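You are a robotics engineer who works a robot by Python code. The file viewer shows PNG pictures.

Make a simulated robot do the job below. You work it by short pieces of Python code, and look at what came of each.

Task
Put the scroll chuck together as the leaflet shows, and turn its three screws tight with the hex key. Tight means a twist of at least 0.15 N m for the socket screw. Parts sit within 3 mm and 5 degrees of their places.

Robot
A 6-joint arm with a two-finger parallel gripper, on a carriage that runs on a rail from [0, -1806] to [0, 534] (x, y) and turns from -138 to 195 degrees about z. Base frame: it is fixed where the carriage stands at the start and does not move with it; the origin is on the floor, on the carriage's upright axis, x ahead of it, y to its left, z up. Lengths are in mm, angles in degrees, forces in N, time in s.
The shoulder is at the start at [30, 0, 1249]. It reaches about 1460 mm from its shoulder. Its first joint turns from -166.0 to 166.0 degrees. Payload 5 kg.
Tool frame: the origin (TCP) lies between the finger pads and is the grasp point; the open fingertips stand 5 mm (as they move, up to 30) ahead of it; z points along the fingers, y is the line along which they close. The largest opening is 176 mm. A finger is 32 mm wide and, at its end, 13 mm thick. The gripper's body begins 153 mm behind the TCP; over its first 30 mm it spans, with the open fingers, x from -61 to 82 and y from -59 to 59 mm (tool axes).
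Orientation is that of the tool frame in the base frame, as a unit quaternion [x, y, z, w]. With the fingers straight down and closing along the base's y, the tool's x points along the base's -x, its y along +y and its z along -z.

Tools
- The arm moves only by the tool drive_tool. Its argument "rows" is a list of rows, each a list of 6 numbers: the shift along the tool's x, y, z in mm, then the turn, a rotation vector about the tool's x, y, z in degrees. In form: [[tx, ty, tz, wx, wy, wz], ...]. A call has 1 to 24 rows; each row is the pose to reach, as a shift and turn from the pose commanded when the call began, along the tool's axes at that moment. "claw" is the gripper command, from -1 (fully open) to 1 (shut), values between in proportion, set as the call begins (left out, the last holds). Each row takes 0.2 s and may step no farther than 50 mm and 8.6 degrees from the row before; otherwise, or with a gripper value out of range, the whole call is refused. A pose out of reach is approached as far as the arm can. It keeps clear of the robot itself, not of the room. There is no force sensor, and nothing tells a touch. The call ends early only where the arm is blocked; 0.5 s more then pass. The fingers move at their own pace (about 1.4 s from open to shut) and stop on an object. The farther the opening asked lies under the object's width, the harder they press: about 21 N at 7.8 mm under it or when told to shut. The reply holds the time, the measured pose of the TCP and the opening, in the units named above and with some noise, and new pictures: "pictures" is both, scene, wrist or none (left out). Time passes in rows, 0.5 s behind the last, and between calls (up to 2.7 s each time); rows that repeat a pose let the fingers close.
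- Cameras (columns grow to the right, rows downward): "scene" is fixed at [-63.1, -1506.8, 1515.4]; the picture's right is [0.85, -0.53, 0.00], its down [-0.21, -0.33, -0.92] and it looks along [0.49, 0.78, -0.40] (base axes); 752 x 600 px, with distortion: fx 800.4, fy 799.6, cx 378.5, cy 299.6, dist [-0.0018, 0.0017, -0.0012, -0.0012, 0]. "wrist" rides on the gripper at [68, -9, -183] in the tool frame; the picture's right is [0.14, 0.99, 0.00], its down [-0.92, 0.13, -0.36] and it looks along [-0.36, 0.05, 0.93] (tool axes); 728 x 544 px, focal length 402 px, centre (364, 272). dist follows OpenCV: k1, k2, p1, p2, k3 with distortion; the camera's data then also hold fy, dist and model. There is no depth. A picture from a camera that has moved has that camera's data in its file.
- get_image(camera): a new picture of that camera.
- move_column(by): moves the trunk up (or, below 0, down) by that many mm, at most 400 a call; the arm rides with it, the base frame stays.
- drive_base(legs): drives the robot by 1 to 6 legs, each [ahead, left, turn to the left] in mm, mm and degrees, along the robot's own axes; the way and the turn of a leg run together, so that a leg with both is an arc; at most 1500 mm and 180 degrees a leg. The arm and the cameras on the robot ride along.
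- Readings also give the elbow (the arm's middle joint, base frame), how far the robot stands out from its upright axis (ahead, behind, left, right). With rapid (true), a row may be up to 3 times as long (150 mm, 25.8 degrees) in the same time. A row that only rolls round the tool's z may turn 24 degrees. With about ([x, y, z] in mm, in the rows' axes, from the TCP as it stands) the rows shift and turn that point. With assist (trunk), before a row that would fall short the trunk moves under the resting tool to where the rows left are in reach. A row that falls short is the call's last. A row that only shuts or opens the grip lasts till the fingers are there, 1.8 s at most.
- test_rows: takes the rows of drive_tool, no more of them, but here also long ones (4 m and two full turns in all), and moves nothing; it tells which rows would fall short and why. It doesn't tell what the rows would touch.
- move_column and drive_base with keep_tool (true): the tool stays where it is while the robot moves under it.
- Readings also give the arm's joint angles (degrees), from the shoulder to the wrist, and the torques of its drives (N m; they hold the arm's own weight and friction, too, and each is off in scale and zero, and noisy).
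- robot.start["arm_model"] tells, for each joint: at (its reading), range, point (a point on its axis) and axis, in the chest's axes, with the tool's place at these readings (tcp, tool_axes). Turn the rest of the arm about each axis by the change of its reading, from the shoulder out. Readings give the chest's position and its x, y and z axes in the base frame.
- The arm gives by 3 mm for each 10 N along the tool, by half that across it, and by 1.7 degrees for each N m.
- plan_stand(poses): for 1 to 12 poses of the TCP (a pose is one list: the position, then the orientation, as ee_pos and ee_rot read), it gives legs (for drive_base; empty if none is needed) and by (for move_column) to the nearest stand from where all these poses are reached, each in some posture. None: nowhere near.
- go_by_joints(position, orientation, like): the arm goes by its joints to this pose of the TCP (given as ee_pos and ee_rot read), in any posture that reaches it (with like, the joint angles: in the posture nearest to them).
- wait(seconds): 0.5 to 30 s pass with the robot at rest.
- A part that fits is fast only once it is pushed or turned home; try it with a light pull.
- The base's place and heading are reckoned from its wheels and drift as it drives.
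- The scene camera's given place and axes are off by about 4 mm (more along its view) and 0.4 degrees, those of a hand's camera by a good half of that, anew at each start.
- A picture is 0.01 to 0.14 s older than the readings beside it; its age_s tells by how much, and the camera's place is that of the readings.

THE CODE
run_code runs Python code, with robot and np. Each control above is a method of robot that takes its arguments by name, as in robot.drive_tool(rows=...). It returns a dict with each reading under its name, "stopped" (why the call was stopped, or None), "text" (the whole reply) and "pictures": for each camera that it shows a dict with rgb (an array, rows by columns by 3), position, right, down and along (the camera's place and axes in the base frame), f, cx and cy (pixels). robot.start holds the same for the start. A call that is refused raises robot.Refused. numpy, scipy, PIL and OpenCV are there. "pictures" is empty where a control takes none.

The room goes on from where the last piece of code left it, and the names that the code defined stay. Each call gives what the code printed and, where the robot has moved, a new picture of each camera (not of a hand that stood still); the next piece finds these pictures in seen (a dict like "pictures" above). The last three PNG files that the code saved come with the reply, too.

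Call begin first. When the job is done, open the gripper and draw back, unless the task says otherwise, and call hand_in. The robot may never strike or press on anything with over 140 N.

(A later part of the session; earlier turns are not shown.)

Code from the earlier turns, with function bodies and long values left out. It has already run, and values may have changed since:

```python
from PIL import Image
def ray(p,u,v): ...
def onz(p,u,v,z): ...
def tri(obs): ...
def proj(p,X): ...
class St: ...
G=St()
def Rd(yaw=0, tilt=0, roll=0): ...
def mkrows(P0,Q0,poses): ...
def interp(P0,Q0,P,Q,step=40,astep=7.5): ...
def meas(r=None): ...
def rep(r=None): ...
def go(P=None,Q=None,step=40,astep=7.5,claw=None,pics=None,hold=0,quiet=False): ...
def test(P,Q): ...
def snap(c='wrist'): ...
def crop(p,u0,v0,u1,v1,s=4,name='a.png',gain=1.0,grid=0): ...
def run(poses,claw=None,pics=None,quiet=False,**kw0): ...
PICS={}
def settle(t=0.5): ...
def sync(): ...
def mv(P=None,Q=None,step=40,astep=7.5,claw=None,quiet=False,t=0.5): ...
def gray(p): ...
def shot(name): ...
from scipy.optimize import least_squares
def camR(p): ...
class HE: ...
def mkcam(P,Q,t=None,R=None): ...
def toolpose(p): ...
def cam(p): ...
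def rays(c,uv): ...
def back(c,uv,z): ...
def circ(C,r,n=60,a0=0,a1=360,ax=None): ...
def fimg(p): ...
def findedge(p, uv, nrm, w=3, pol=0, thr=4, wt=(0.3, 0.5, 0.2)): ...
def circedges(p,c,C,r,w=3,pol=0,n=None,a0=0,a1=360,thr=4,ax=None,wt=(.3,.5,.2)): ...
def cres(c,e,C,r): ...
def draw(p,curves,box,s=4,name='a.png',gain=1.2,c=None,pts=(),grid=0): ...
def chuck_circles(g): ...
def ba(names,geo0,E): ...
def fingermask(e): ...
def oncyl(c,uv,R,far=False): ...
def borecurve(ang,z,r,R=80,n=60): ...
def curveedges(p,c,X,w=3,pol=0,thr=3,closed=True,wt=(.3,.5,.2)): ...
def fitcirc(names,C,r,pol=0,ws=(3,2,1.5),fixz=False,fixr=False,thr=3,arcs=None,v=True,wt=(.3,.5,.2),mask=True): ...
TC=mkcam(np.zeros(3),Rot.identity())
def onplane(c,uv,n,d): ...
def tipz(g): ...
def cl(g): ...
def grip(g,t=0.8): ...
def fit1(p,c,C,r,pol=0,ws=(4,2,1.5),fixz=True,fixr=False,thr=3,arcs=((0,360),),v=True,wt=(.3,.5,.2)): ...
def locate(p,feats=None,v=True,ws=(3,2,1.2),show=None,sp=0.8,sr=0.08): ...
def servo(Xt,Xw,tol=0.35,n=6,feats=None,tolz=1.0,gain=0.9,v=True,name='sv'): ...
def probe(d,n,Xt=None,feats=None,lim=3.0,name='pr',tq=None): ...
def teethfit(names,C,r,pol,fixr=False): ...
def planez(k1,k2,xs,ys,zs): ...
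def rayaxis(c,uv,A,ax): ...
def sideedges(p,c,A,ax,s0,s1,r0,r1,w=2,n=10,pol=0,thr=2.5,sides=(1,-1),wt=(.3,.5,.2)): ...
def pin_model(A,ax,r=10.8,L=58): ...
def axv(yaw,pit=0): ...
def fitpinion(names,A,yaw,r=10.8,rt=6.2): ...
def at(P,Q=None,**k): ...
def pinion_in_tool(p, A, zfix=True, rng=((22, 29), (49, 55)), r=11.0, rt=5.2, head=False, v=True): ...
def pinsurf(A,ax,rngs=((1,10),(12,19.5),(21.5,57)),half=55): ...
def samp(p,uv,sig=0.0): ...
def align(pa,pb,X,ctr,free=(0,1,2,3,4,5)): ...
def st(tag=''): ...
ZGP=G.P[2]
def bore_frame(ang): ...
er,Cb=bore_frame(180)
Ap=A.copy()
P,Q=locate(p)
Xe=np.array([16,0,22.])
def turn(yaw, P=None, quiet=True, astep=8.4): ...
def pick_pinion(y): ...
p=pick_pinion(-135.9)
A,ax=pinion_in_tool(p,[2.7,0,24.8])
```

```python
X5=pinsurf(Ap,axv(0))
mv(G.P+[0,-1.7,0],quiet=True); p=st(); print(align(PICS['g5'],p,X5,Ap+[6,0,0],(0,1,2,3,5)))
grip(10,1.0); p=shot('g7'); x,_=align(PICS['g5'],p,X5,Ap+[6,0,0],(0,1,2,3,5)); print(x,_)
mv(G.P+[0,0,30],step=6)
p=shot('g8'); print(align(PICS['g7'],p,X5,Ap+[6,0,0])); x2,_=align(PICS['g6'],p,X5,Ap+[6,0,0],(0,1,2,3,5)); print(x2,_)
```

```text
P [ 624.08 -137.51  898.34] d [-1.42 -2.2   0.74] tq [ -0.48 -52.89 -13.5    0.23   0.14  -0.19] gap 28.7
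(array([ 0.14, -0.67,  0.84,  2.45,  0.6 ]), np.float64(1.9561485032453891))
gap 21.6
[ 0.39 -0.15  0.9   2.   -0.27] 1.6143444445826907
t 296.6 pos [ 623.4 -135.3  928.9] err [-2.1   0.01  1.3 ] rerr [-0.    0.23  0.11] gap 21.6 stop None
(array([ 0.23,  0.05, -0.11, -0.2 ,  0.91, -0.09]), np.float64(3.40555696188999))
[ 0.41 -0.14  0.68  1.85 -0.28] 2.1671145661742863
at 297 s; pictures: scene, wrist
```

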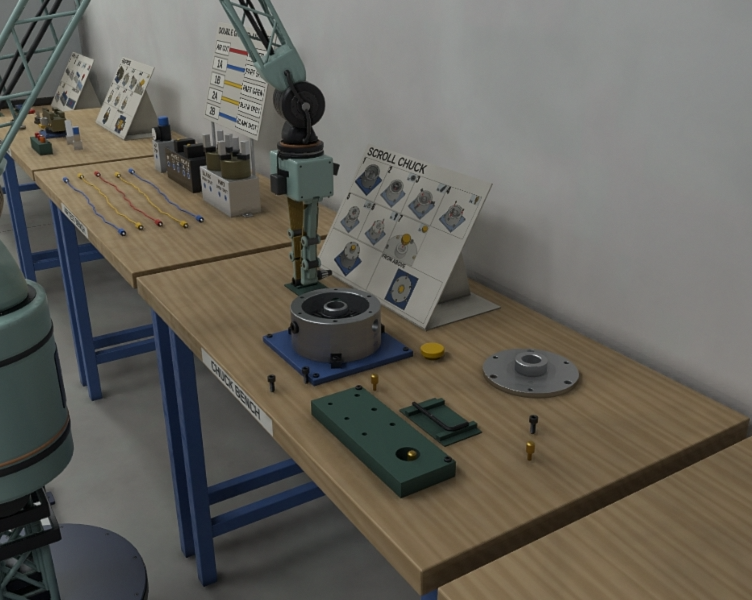

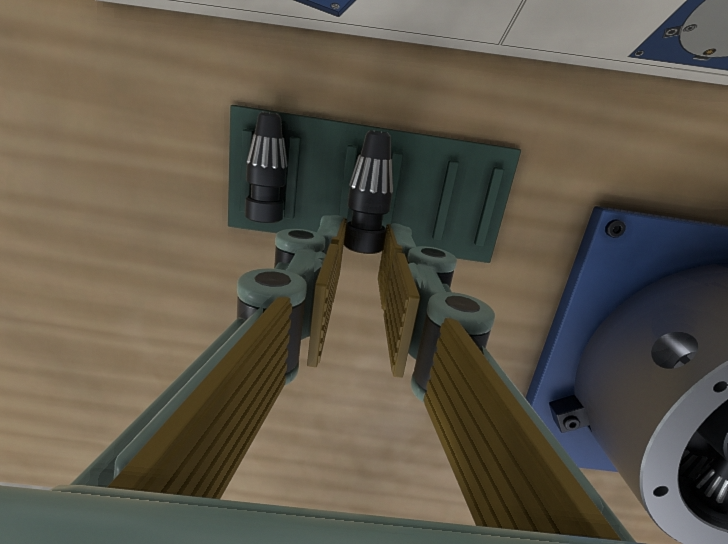

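```python
def insert_pinion(ang,yaw,Ah):
    er,Cb=bore_frame(ang); Cb=Cb-[0,0,0.6]
    P0=Cb+er*(80+10+58+Ah[0])+[0,0,Ah[2]]
    mv([G.P[0],G.P[1],1020],quiet=True)
    turn(yaw,[P0[0],P0[1],1020]); at(P0,step=15,quiet=True)
    servo(Ah+[31,0,0],Cb+er*(80+10+27),tol=0.8,tolz=0.7,n=3)
    mv(G.P-er*26,step=6,quiet=True)
    e=servo(Ah+[31,0,0],Cb+er*(80+11),tol=0.5,tolz=0.4,n=5,gain=0.7)
    probe(-er*3.4,8,Ah,lim=2.0)
    p=PICS['pr']; rad=(p['Pf']+p['Qf'].apply(Ah)-Cb)@er; print('head radial',rad); return rad
Ah=Ap+[0.4,-0.14,0.8]
rad=insert_pinion(60,60,Ah)
```

```text
servo 0 err [ 1.01  0.07 -0.41] rerr [0.31 0.02 0.11] cmd [ 636.99 -244.64  949.45]
servo 1 err [ 0.09  0.65 -0.26] rerr [0.25 0.01 0.08] cmd [ 637.9  -244.58  949.45]
servo 0 err [-0.8   0.54 -0.19] rerr [0.03 0.25 0.05] cmd [ 624.9  -267.09  949.45]
servo 1 err [0.03 0.05 0.21] rerr [0.   0.28 0.03] cmd [ 624.34 -266.71  949.45]
0 X [ 620.11 -272.97  924.65] lag -1.48 rerr [0.04 0.29 0.05] tq [ -0.18 -53.45 -16.95   0.34   0.37  -0.45] 21.6
1 X [ 618.24 -276.05  924.73] lag -1.66 rerr [-0.04  0.23  0.  ] tq [  0.59 -53.74 -17.98   0.34   0.22  -0.51] 21.6
2 X [ 616.22 -279.02  924.15] lag -1.91 rerr [0.14 0.23 0.  ] tq [ -1.03 -56.06 -18.22   0.18  -0.09  -0.42] 21.6
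3 X [ 614.47 -281.55  923.93] lag -1.63 rerr [ 0.2   0.15 -0.01] tq [  0.26 -55.96 -18.73   0.04  -0.28  -0.41] 21.6
4 X [ 612.8  -284.33  923.97] lag -1.5 rerr [ 0.21  0.01 -0.02] tq [  0.24 -55.69 -18.37   0.4    0.09  -0.42] 21.6
5 X [ 610.85 -287.53  923.71] lag -1.83 rerr [0.18 0.04 0.02] tq [ -1.06 -54.69 -17.59   0.28   0.33  -0.44] 21.6
6 X [ 609.16 -290.46  923.7 ] lag -1.82 rerr [0.21 0.04 0.01] tq [  0.07 -54.73 -17.52   0.41   0.36  -0.41] 21.6
7 X [ 607.17 -293.84  923.7 ] lag -2.32 rerr [ 0.16  0.06 -0.  ] tq [ -0.18 -56.45 -17.46   0.36   0.2   -0.37] 21.6
head radial 94.86296871770966
at 320 s; pictures: scene, wrist
```

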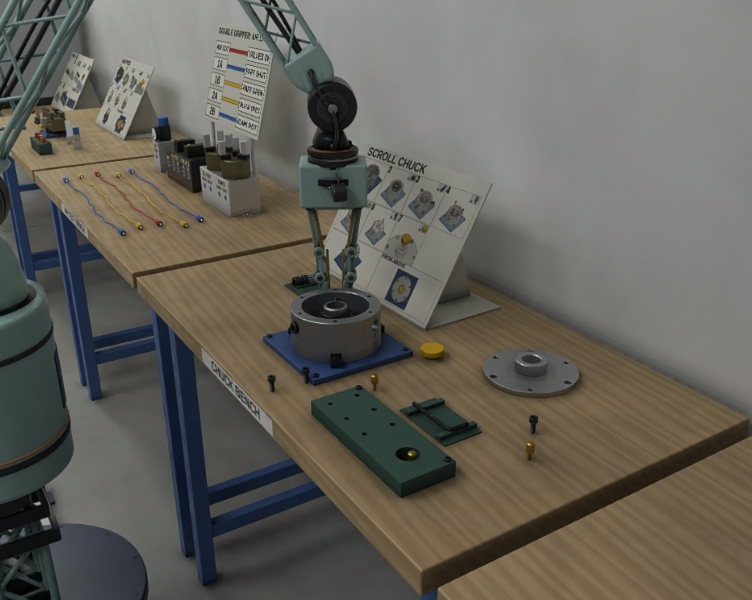

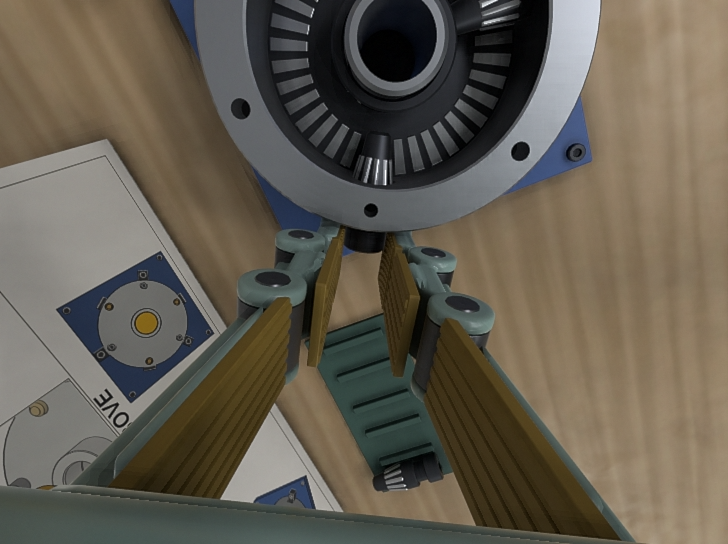

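```python
def push_pinion(ang):
    er,Cb=bore_frame(ang)
    grip(30)
    mv(G.P+er*20,step=5,quiet=True); grip(0)
    servo(Xe,Cb+er*98,tol=0.8,tolz=0.8,n=3)
    probe(-er*2,8,Xe,lim=1.3)
    p=PICS['pr']; rad=(p['Pf']+p['Qf'].apply(Xe)-Cb)@er; print('edge radial',rad)
    draw(p,pin_model(Cb+er*85,-er,11),(280,60,470,290),4,gain=1.8)
    mv(G.P+er*15,step=5,quiet=True); mv(G.P+[0,0,70],claw=cl(29),quiet=True)
    return rad
rad=push_pinion(60)
if rad<86.2:
    p=pick_pinion(-76.8)
    A,ax=pinion_in_tool(p,[2.7,0,24.8])
    Image.fromarray(np.hstack([draw(PICS[k],pin_model(Ap,axv(0),11),(320,100,420,280),4,None,gain=1.5,c=TC) for k in('g5','g1b')])).save('b.png')
```

```text
gap 30.1
gap 0.0
servo 0 err [-1.74 -2.99 -2.16] rerr [ 0.19  0.08 -0.01] cmd [ 620.74 -272.95  949.45]
servo 1 err [-0.32 -0.86 -0.71] rerr [ 0.25  0.05 -0.03] cmd [ 619.17 -275.64  947.5 ]
servo 2 err [-0.55  0.24 -0.12] rerr [ 0.19  0.05 -0.01] cmd [ 618.89 -276.41  946.86]
0 X [ 608.32 -292.63  925.2 ] lag -1.37 rerr [ 0.17  0.07 -0.02] tq [ -1.61 -53.91 -16.24   0.4    0.3   -0.47] 0.0
1 X [ 607.25 -294.26  925.26] lag -1.34 rerr [ 0.21  0.03 -0.01] tq [ -0.4  -53.26 -17.16   0.25   0.2   -0.46] 0.0
2 X [ 605.99 -296.36  925.69] lag -1.78 rerr [ 0.2   0.03 -0.01] tq [  0.14 -52.87 -17.37   0.45   0.18  -0.33] 0.0
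3 X [ 604.93 -298.01  925.76] lag -1.75 rerr [ 0.21  0.03 -0.02] tq [ -0.7  -53.24 -16.89   0.19   0.28  -0.44] 0.0
4 X [ 604.18 -299.2   925.67] lag -1.12 rerr [ 0.14  0.04 -0.01] tq [ -0.18 -52.12 -16.3    0.27   0.14  -0.29] 0.0
5 X [ 603.08 -300.84  925.63] lag -1.1 rerr [0.18 0.05 0.01] tq [  0.23 -52.27 -17.59   0.39   0.19  -0.49] 0.0
6 X [ 602.43 -302.02  925.6 ] lag -0.51 rerr [ 0.31  0.   -0.01] tq [  4.34 -53.36 -16.21  -0.18   0.47  -0.39] 0.0
7 X [ 602.23 -302.37  925.69] lag 1.01 rerr [ 0.44 -0.2  -0.02] tq [  7.94 -52.78 -16.13  -0.97   0.68  -0.43] 0.0
contact
edge radial 85.0062254520283
pinion [ 4.79 -2.42  1.49] 0.13 36 7
 P [623.44 -75.48 904.79] d [-2.06 -2.01  1.19] tq [  0.56 -51.25 -13.93   0.39   0.43  -0.41] gap 28.9
pinion [ 4.42  1.44 -0.48] 0.28 40 7
 P [624.44 -75.69 898.41] d [-1.06 -1.07  0.81] tq [ -0.13 -51.75 -12.95   0.38   0.02  -0.34] gap 28.9
pinion [ 3.7   0.89 -0.63] 0.2 33 7
at 352 s; pictures: scene, wrist, a.png, b.png
```

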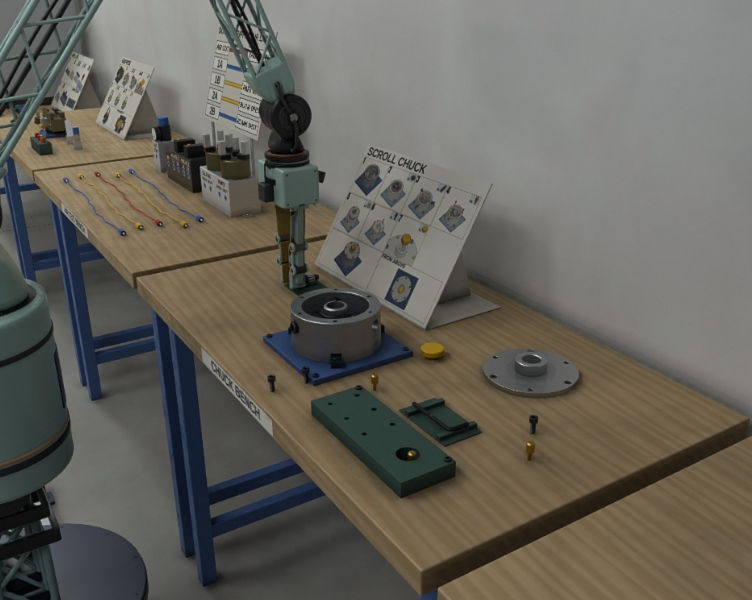

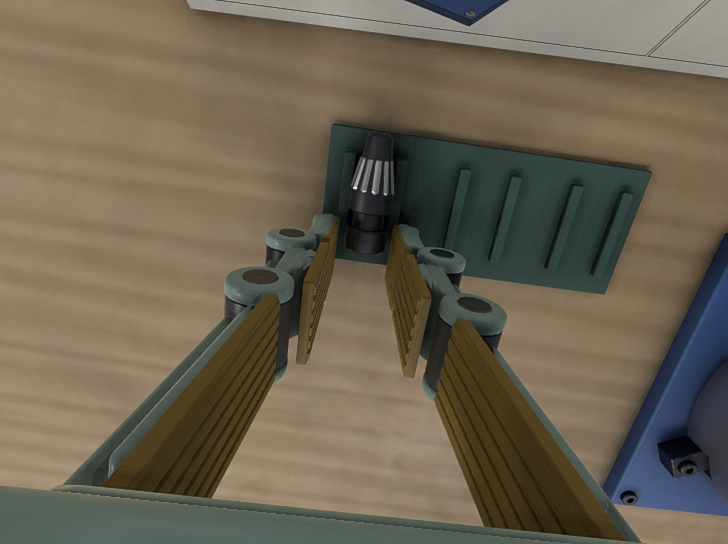

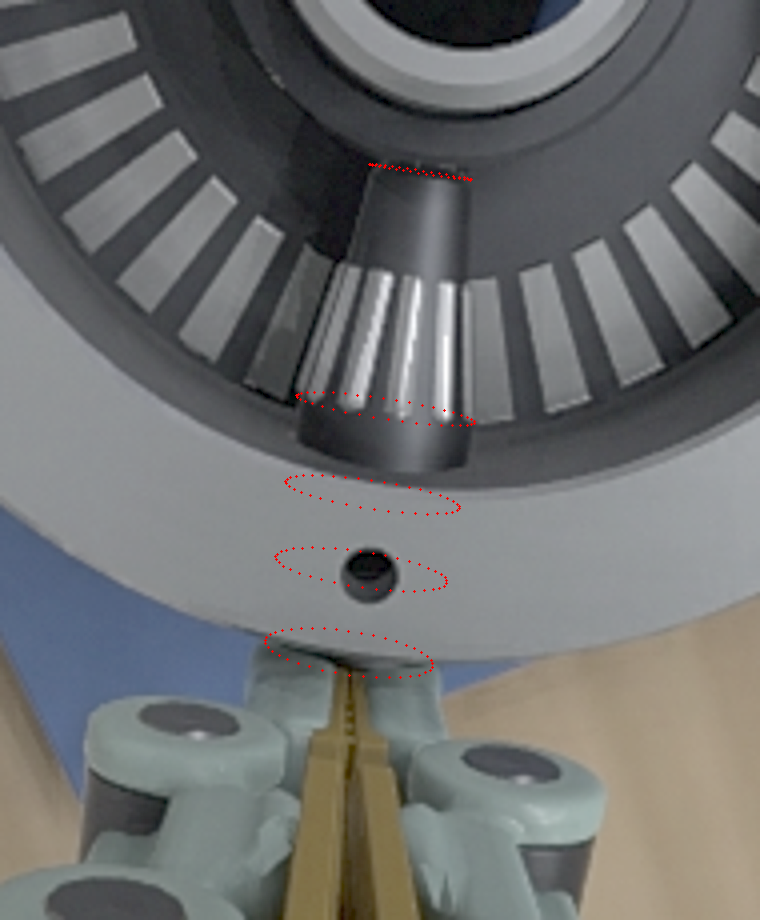

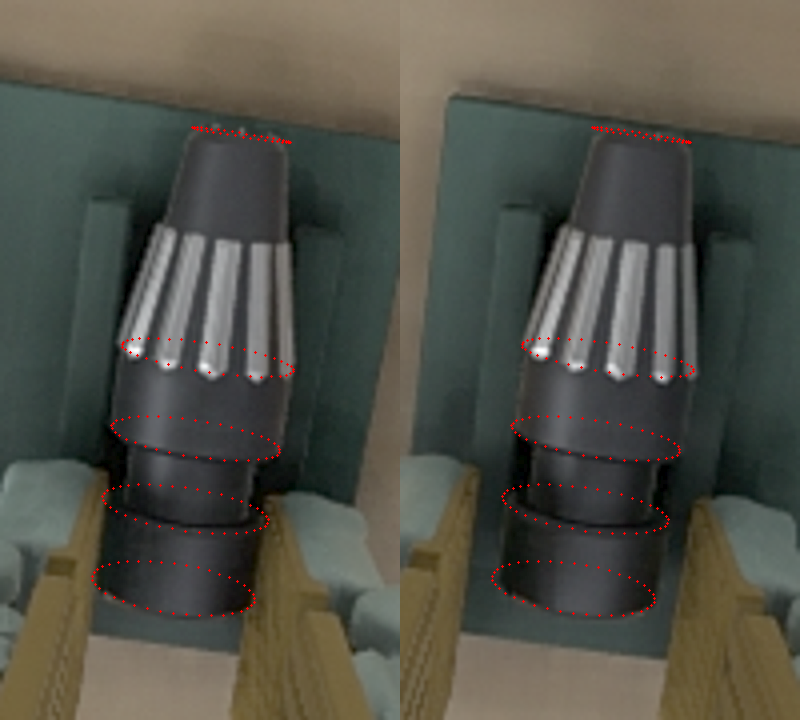

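```python
grip(10,1.0); assert 20.5<G.last['finger_gap']<22.5
p=shot('g7'); x,_=align(PICS['g5'],p,X5,Ap+[6,0,0],(0,1,2,3,5)); print(x,_)
mv(G.P+[0,0,30],step=6)
p=shot('g8'); x2,_=align(PICS['g6'],p,X5,Ap+[6,0,0],(0,1,2,3,5)); print(x2,_)
assert np.abs(x2[:3]).max()<1.6
Ah=Ap+(x[:3]+x2[:3])/2
rad=insert_pinion(-60,-60,Ah)
```

```text
gap 21.8
[-0.01 -0.21  1.06  2.89  1.29] 1.914210809279597
t 355.0 pos [624.1 -76.1 927.8] err [-1.4  -1.48  0.2 ] rerr [ 0.23  0.11 -0.11] gap 21.8 stop None
[-0.   -0.17  1.    2.66  1.25] 2.255611370613443
servo 0 err [-0.61 -0.38  0.25] rerr [ 0.09 -0.21 -0.08] cmd [ 636.79 -505.14  949.68]
servo 0 err [-0.29 -0.27 -0.17] rerr [ 0.1  -0.04 -0.13] cmd [ 623.79 -482.62  949.68]
0 X [ 618.69 -478.06  924.29] lag -0.85 rerr [ 0.15 -0.01 -0.11] tq [ -0.7  -62.45 -20.32   0.3    0.11  -0.52] 21.8
1 X [ 616.93 -475.14  924.29] lag -0.86 rerr [ 0.13 -0.02 -0.13] tq [ -0.17 -63.2  -19.44   0.41   0.19  -0.37] 21.8
2 X [ 615.67 -472.53  924.2 ] lag -0.37 rerr [ 0.12 -0.05 -0.12] tq [ -0.83 -62.53 -19.53   0.3    0.34  -0.28] 21.8
3 X [ 614.44 -470.66  924.24] lag 0.72 rerr [-0.04 -0.11 -0.08] tq [ -2.74 -63.76 -20.2    0.63   0.82  -0.41] 21.8
4 X [ 612.29 -467.26  924.02] lag 0.14 rerr [ 0.03 -0.08 -0.13] tq [ -1.21 -62.96 -20.91   0.47   0.24  -0.36] 21.8
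5 X [ 610.39 -463.84  923.87] lag -0.34 rerr [ 0.1  -0.04 -0.12] tq [ -1.23 -63.15 -20.17   0.42  -0.16  -0.27] 21.8
6 X [ 608.9  -460.95  923.53] lag -0.18 rerr [ 0.09 -0.02 -0.11] tq [ -0.82 -61.06 -18.96   0.18   0.12  -0.32] 21.8
7 X [ 607.45 -458.7   924.03] lag 0.5 rerr [ 0.01 -0.07 -0.11] tq [ -1.16 -61.74 -19.56   0.57   0.35  -0.45] 21.8
head radial 95.53377080639503
at 374 s; pictures: scene, wrist
```

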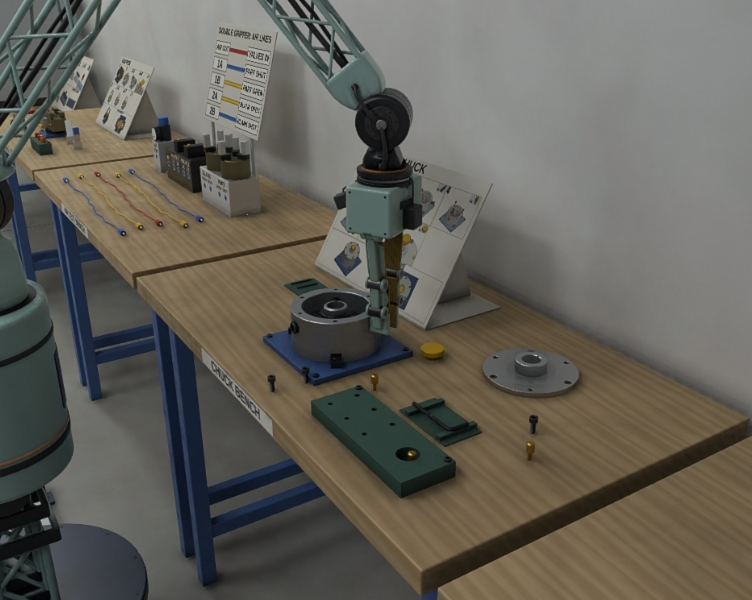

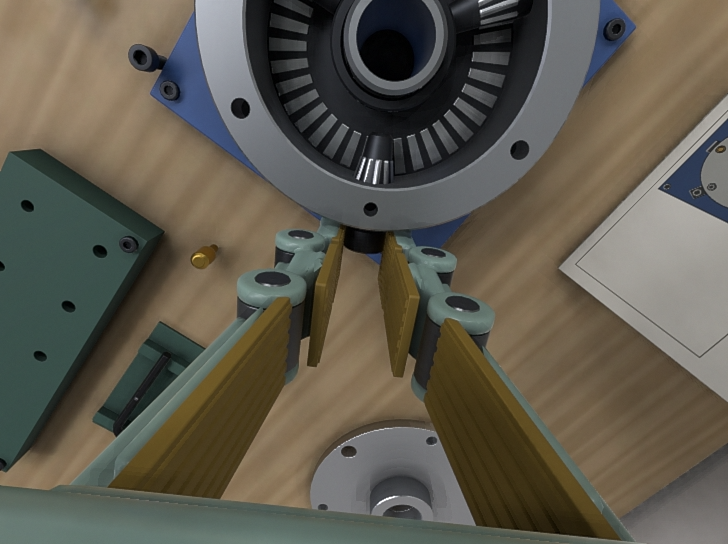

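```python
rad=push_pinion(-60)
turn(0,[560,-376,1030]); mv(Q=Rd(0,-21),claw=-1,t=1.2)
p=shot('top3'); locate(p)
M=[]
for a in(180,60,-60):
    er,Cb=bore_frame(a); M+=pin_model(Cb+er*85,-er,11)
draw(p,M,(220,130,500,410),4,'b.png',gain=1.6);
```

```text
gap 29.8
gap 0.0
servo 0 err [-2.54  2.7  -3.4 ] rerr [ 0.   -0.12 -0.06] cmd [ 620.19 -476.39  949.68]
servo 1 err [-0.57  0.29 -0.35] rerr [ 0.01 -0.09 -0.1 ] cmd [ 617.91 -473.96  946.62]
0 X [ 608.12 -459.27  925.57] lag 0.36 rerr [-0.   -0.09 -0.09] tq [ -1.04 -61.22 -19.43   0.32   0.41  -0.42] 0.0
1 X [ 606.21 -457.53  925.52] lag -0.1 rerr [-0.01 -0.08 -0.1 ] tq [ -0.71 -61.11 -19.76   0.37   0.14  -0.27] 0.0
2 X [ 604.82 -455.43  925.35] lag -0.6 rerr [ 0.01 -0.09 -0.09] tq [ -0.21 -60.71 -19.56   0.44   0.28  -0.43] 0.0
3 X [ 603.66 -453.48  925.44] lag -0.87 rerr [-0.01 -0.03 -0.1 ] tq [ -0.06 -60.63 -19.03   0.38   0.25  -0.42] 0.0
4 X [ 602.48 -451.54  925.4 ] lag -1.14 rerr [ 0.   -0.07 -0.06] tq [ -0.18 -60.33 -18.58   0.31   0.4   -0.44] 0.0
5 X [ 602.15 -450.75  925.29] lag 0.01 rerr [-0.02 -0.06 -0.08] tq [ -1.18 -60.28 -17.28   0.67   1.54  -0.32] 0.0
6 X [ 601.73 -449.94  925.09] lag 1.0 rerr [-0.18 -0.24 -0.12] tq [ -2.45 -59.78 -15.98   0.43   2.44  -0.4 ] 0.0
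contact
edge radial 85.0812594710898
t 395.8 pos [ 560.6 -377.3 1030.4] err [-1.4 -2.2  1.1] rerr [ 0.09 -0.02 -0.13] gap 176.2 stop None
loc [ 560.02 -376.19 1029.74] d [-0.17  0.92 -0.51  0.01 -0.01  0.01] sd [0.12 0.12 0.11] n 6 mad 0.08 vs cmd [-1.98 -1.09  0.44] [ 0.1   0.01 -0.19]
at 396 s; pictures: scene, wrist, a.png, b.png
```

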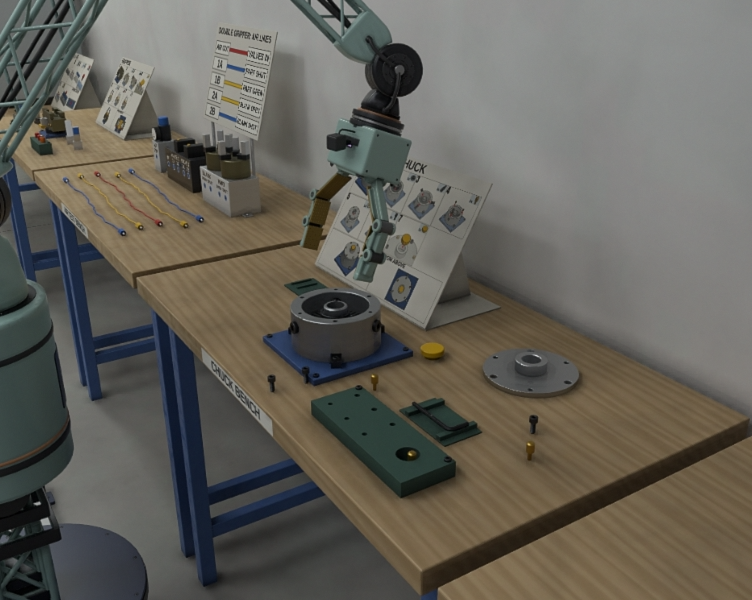

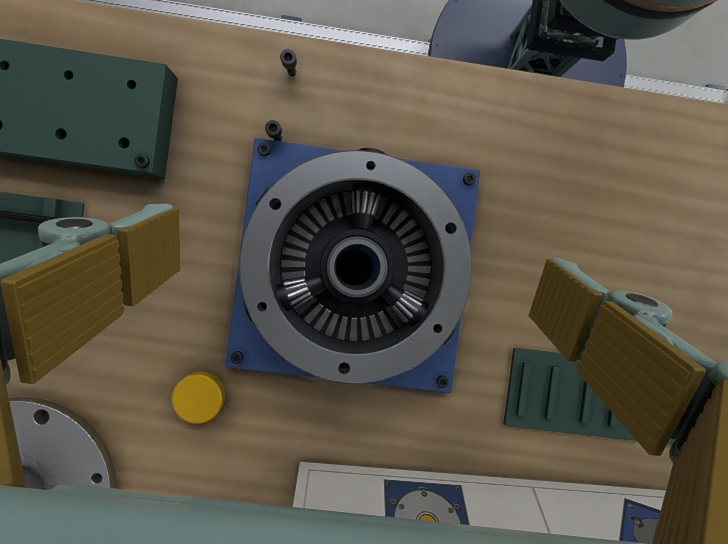

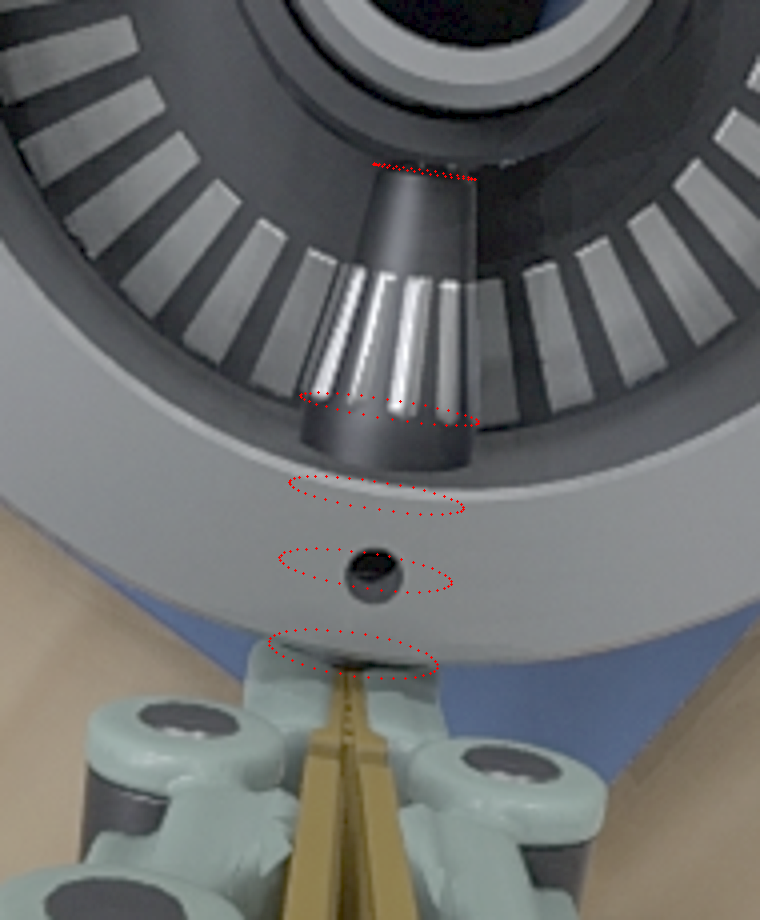

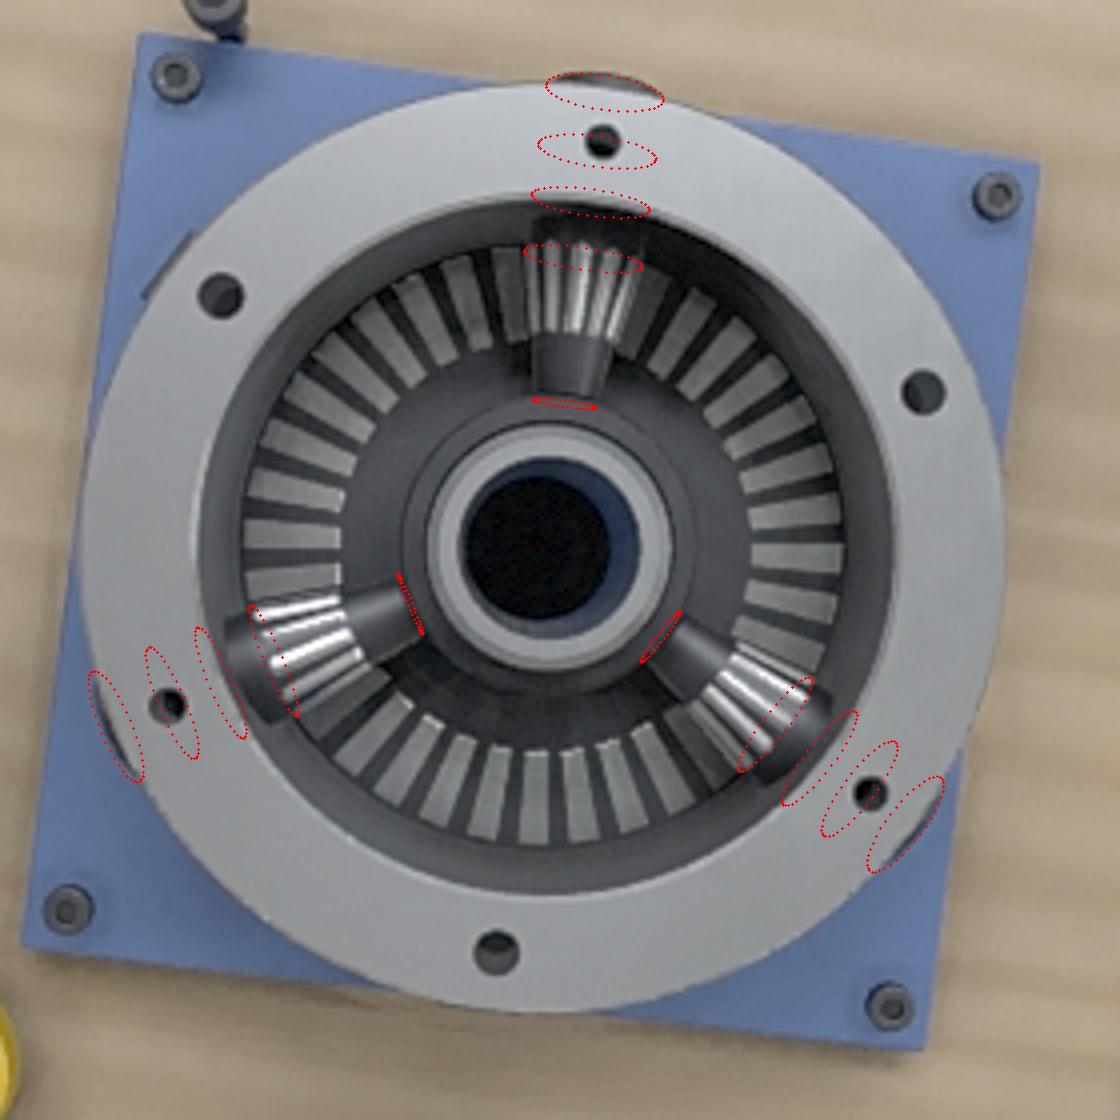

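```python
mv([540,-520,1030],Rd(0),claw=cl(120),quiet=True)
at([532,-545,945],Rd(0,0)); shot('b0')
at([532,-550,945],Rd(90,30)); shot('b1')
at([500,-700,980],Rd(45,0),quiet=True)
at([459,-761,945],Rd(0,0)); shot('b2')
at([450,-761,940],Rd(0,35)); shot('b3'); print(G.last['joint angles'])
at([459,-761,950],Rd(0,0),quiet=True)
at([459,-751,940],Rd(-90,35)); shot('b4'); print(G.last['joint angles'])
ims=[]
for k,X in [('b0',[532,-543,880]),('b1',[532,-543,880]),('b2',[459,-761,890]),('b3',[459,-761,890]),('b4',[459,-761,890])]:
    u,v=proj(cam(PICS[k]),X); ims.append(crop(PICS[k],u-40,v-45,u+40,v+45,6,None,1.4,10))
Image.fromarray(np.hstack(ims[:2])).save('a.png');Image.fromarray(np.hstack(ims[2:])).save('b.png')
```

```text
t 399.0 pos [ 532.6 -547.7  944.1] err [-1.4 -3.6 -0.2] rerr [-0.11  0.11  0.11] gap 119.4 stop None
t 402.6 pos [ 530.7 -550.1  945.5] err [-3.3 -1.   1.2] rerr [-0.16 -0.04  0.16] gap 119.4 stop None
t 407.5 pos [ 460.7 -760.9  943.5] err [-0.3 -0.8 -0.8] rerr [0.   0.23 0.11] gap 119.4 stop None
t 409.5 pos [ 450.1 -759.7  938.7] err [-1.9  0.4 -0.6] rerr [0.15 0.09 0.29] gap 119.4 stop None
[73.2, 43.3, 0.0, 99.9, 56.7, 41.1, -118.9]
t 415.3 pos [ 458.4 -750.9  939.9] err [-2.6 -0.8  0.6] rerr [-0.15 -0.03  0.18] gap 119.4 stop None
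[52.6, 38.3, 0.0, 112.6, -90.2, 20.3, 122.0]
at 415 s; pictures: scene, wrist, a.png, b.png
```

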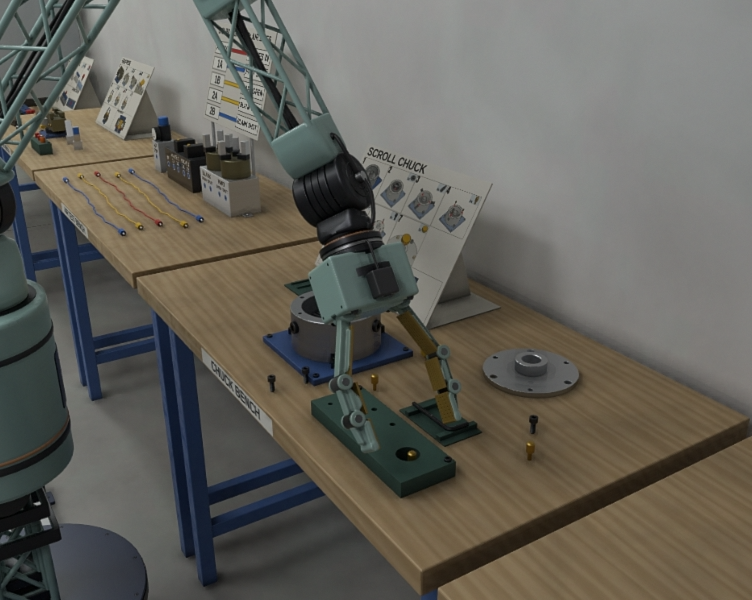

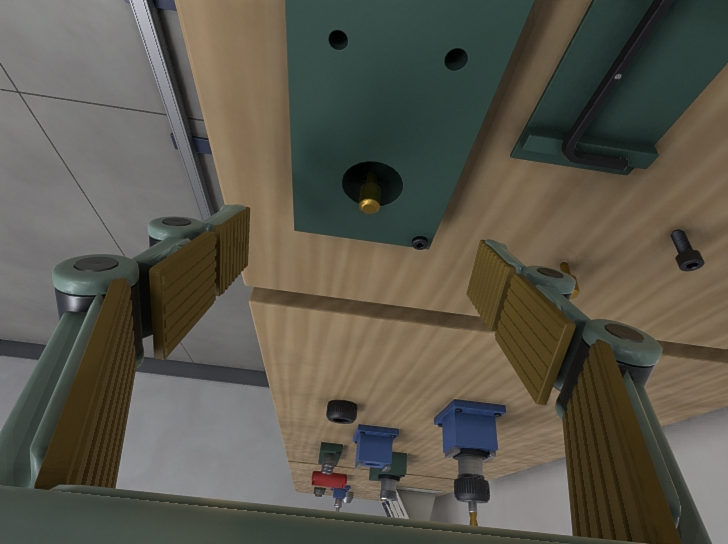

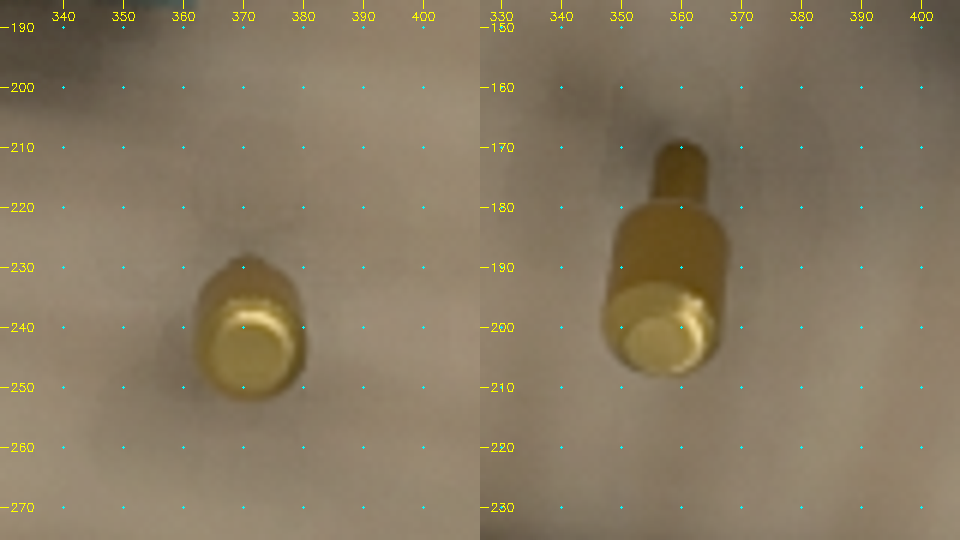

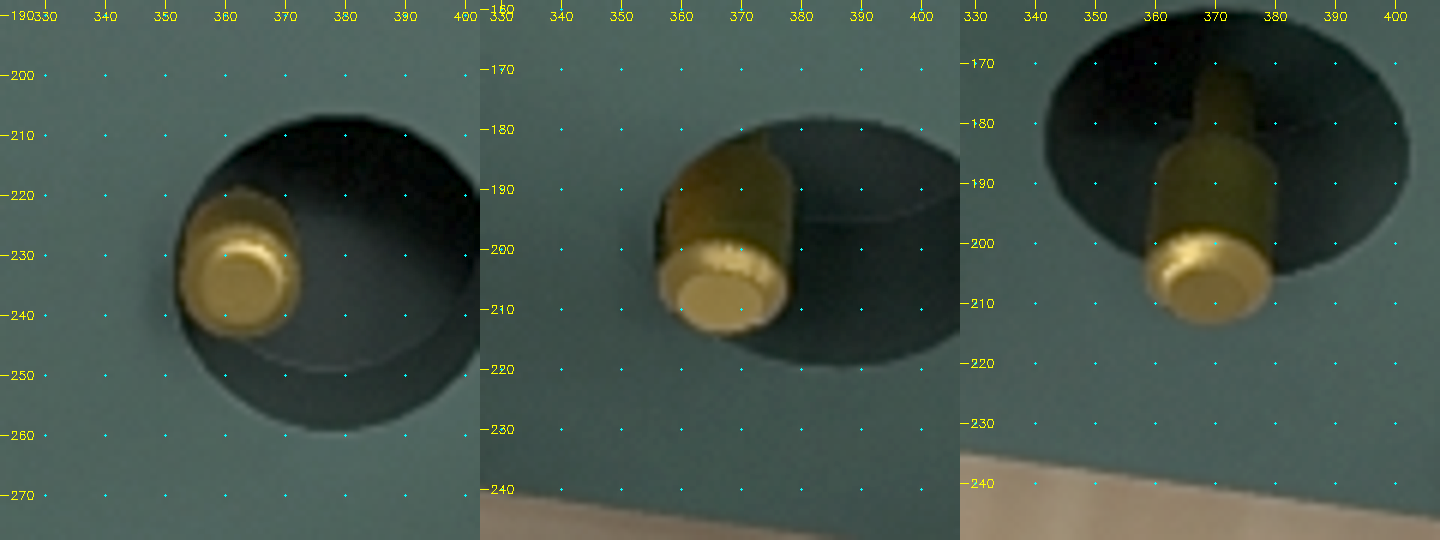

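```python
c=lambda k:cam(PICS[k])
T1,e=tri([(c('b0'),371,244.5),(c('b1'),356.5,203)]); print('pin1 top',T1,e)
T3,e=tri([(c('b2'),362.3,235.2),(c('b3'),366.3,208.7),(c('b4'),368.7,208.3)]); print('pin3 top',T3,e)
Cb3,rb3=fitcirc(['b2','b3','b4','m1','m2'],[459,-752,887],16.5,pol=1,ws=(5,3,1.5))
ez=np.array([0,0,1.])
for k,T,pts in [('b1',T1,[(347,198),(366.5,199),(349,187),(368,189),(355,177),(364.5,178),(360,173),(358.5,187)]),('b4',T3,[(358.5,204),(379.5,206),(360,190),(380.5,191),(366.5,179),(376.5,180)]),('b3',T3,[(356.5,205),(378,207)])]:
    d,s=rayaxis(c(k),np.array(pts),T,ez); print(k,d,s)
def vcyl(T,prof,n=40): return [circ(T-[0,0,d],r,n) for d,r in prof]
PINP=[(0,3.7),(2,5.5),(16,5.5),(16,2.8),(30,2.8)]
ims=[]
for k,T in [('b1',T1),('b3',T3),('b4',T3)]:
    u,v=proj(c(k),T-[0,0,12]); ims.append(draw(PICS[k],vcyl(T,PINP)+[circ(Cb3,rb3)],(u-30,v-35,u+30,v+35),8,None,1.4))
Image.fromarray(np.hstack(ims)).save('a.png')
```

```text
pin1 top [ 537.41 -541.56  890.65] [0.12, 0.12]
pin3 top [ 459.74 -761.16  892.45] [0.35, 0.22, 0.35]
C [ 459.58 -751.08  884.08] r 16.99 mad 0.29 394
b1 [ 5.78 -5.67  5.58 -5.95  2.82 -3.09  0.07 -0.1 ] [ -3.07  -4.49 -13.19 -13.68 -23.6  -23.87 -28.27 -14.62]
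b4 [ 6.32 -5.74  6.44 -5.6   3.37 -2.67] [ -2.57  -2.7  -13.75 -14.68 -23.62 -23.65]
b3 [ 5.59 -6.68] [-1.64 -1.79]
at 415 s; pictures: a.png
```

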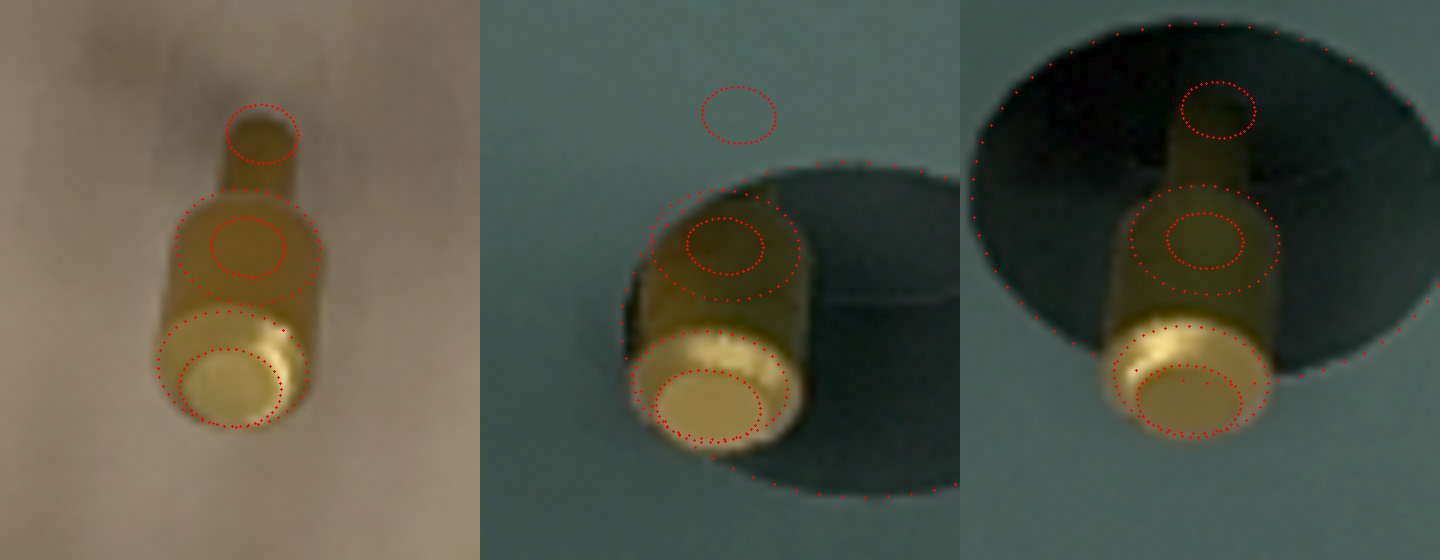

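```python
def yellow(p):
    im=fimg(p); return im
def pin_top(p,T,v=True):
    # head of a brass pin in the tool frame, depth T[2] taken as known: side edges and top flat
    x=np.array(T[:2],float)
    for w in (5,3,1.5):
        Tt=np.array([x[0],x[1],T[2]])
        e1=circedges(p,TC,Tt+[0,0,2],5.9,w=w,a0=95,a1=265,n=40,thr=4)     # far outline of the head
        e2=circedges(p,TC,Tt+[0,0,2],5.9,w=min(w,2),pol=-1,a0=-70,a1=70,n=30,thr=4)  # near edge of the bright chamfer
        f=lambda x:np.r_[cres(TC,e1,[x[0],x[1],T[2]+2],5.9),cres(TC,e2,[x[0],x[1],T[2]+2],5.9)]
        s=least_squares(f,x,loss='cauchy',f_scale=.3); x=s.x
    if v: print('pin top',x,np.median(np.abs(s.fun)).round(2),len(e1),len(e2))
    return np.array([x[0],x[1],T[2]])
PINP=[(0,3.9),(2,5.9),(16,5.9),(30,2.8)]
def vcylt(T,prof,n=40): return [circ(np.array(T)+[0,0,d],r,n) for d,r in prof]
at([470,-740,980],Rd(-90,0),quiet=True); G.yaw=-90
mv(claw=cl(24),quiet=True)
at([537.4,-541.6,980],quiet=True)
at([537.4,-541.6,924],step=15)
p=shot('k0'); P,Q=locate(p); T=Q.inv().apply(T1-P); print(T)
T=pin_top(p,T)
draw(p,vcylt(T,PINP),(330,200,400,280),10,gain=1.3,c=TC);
```

```text
t 423.4 pos [ 538.8 -541.7  923.2] err [-0.6 -1.  -0.1] rerr [-0.    0.16  0.16] gap 23.9 stop None
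locate: nothing seen
[-0.24 -0.   33.37]
pin top [ 0.86 -0.05] 0.11 31 0
at 423 s; pictures: scene, wrist, a.png
```

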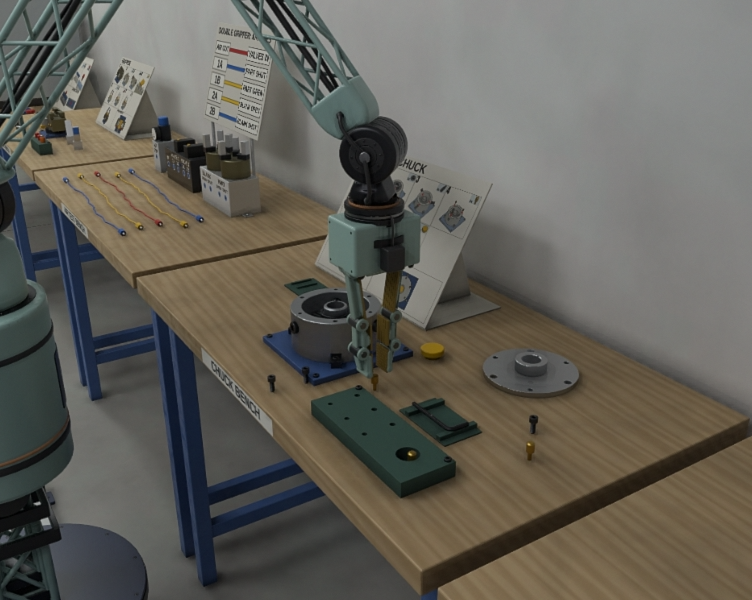

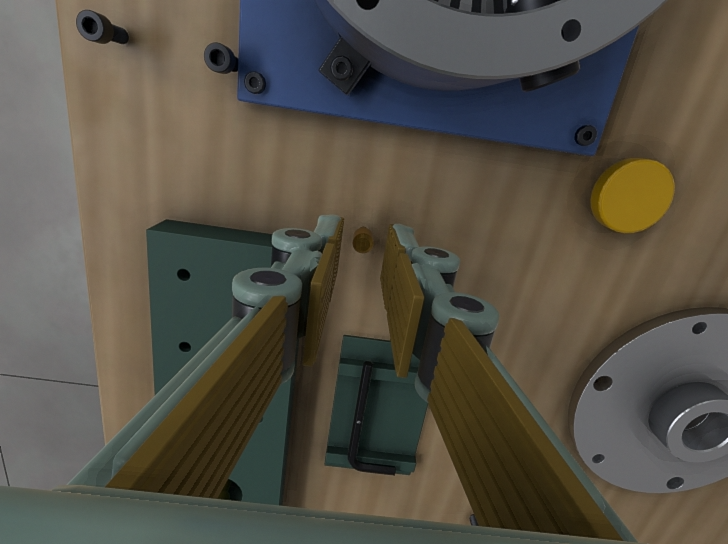

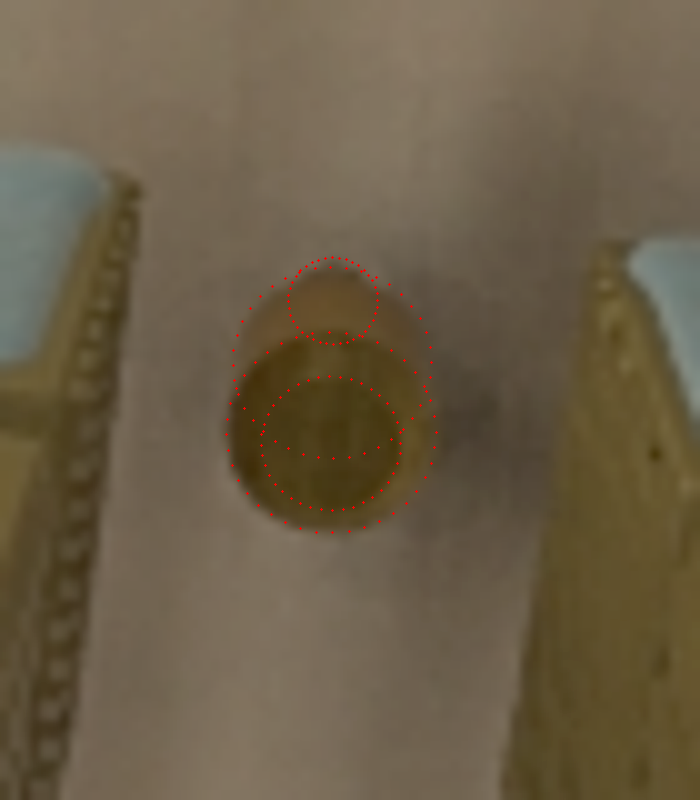

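```python
def tmove(d,**k): mv(G.P+G.R.apply(d),**k)
at([537.4,-541.6,904.5],step=5)
p=shot('k1'); P,Q=toolpose(p); T=Q.inv().apply(T1-P); print(T); T=pin_top(p,T)
if abs(T[1])>0.5:
    tmove([0,T[1],0]); p=shot('k1'); T=pin_top(p,T*[1,0,1])
zs=[toolpose(PICS['k1'])[0][2]]
grip(16,0.5); grip(2,1.0)
p=shot('k2'); zs.append(toolpose(p)[0][2]); print(zs,G.P)
tmove([0,0,-25],step=5)
p=shot('k3')
Image.fromarray(np.hstack([draw(PICS[k],vcylt(T,PINP),(340,210,390,290),9,None,gain=1.5,c=TC) for k in('k1','k2','k3')])).save('a.png')
```

```text
t 425.1 pos [ 537.9 -541.3  904.1] err [-1.5 -0.6  0.3] rerr [-0.    0.16  0.16] gap 23.9 stop None
[-1.09 -0.26 13.17]
pin top [0.82 0.35] 0.16 37 3
gap 16.2
gap 11.8
[np.float64(903.8241658382979), np.float64(903.7247720792583)] [ 539.4 -540.7  903.8]
t 429.8 pos [ 537.6 -541.8  929.2] err [-1.8 -1.1  0.4] rerr [-0.    0.16  0.16] gap 11.8 stop None
at 430 s; pictures: scene, wrist, a.png
```

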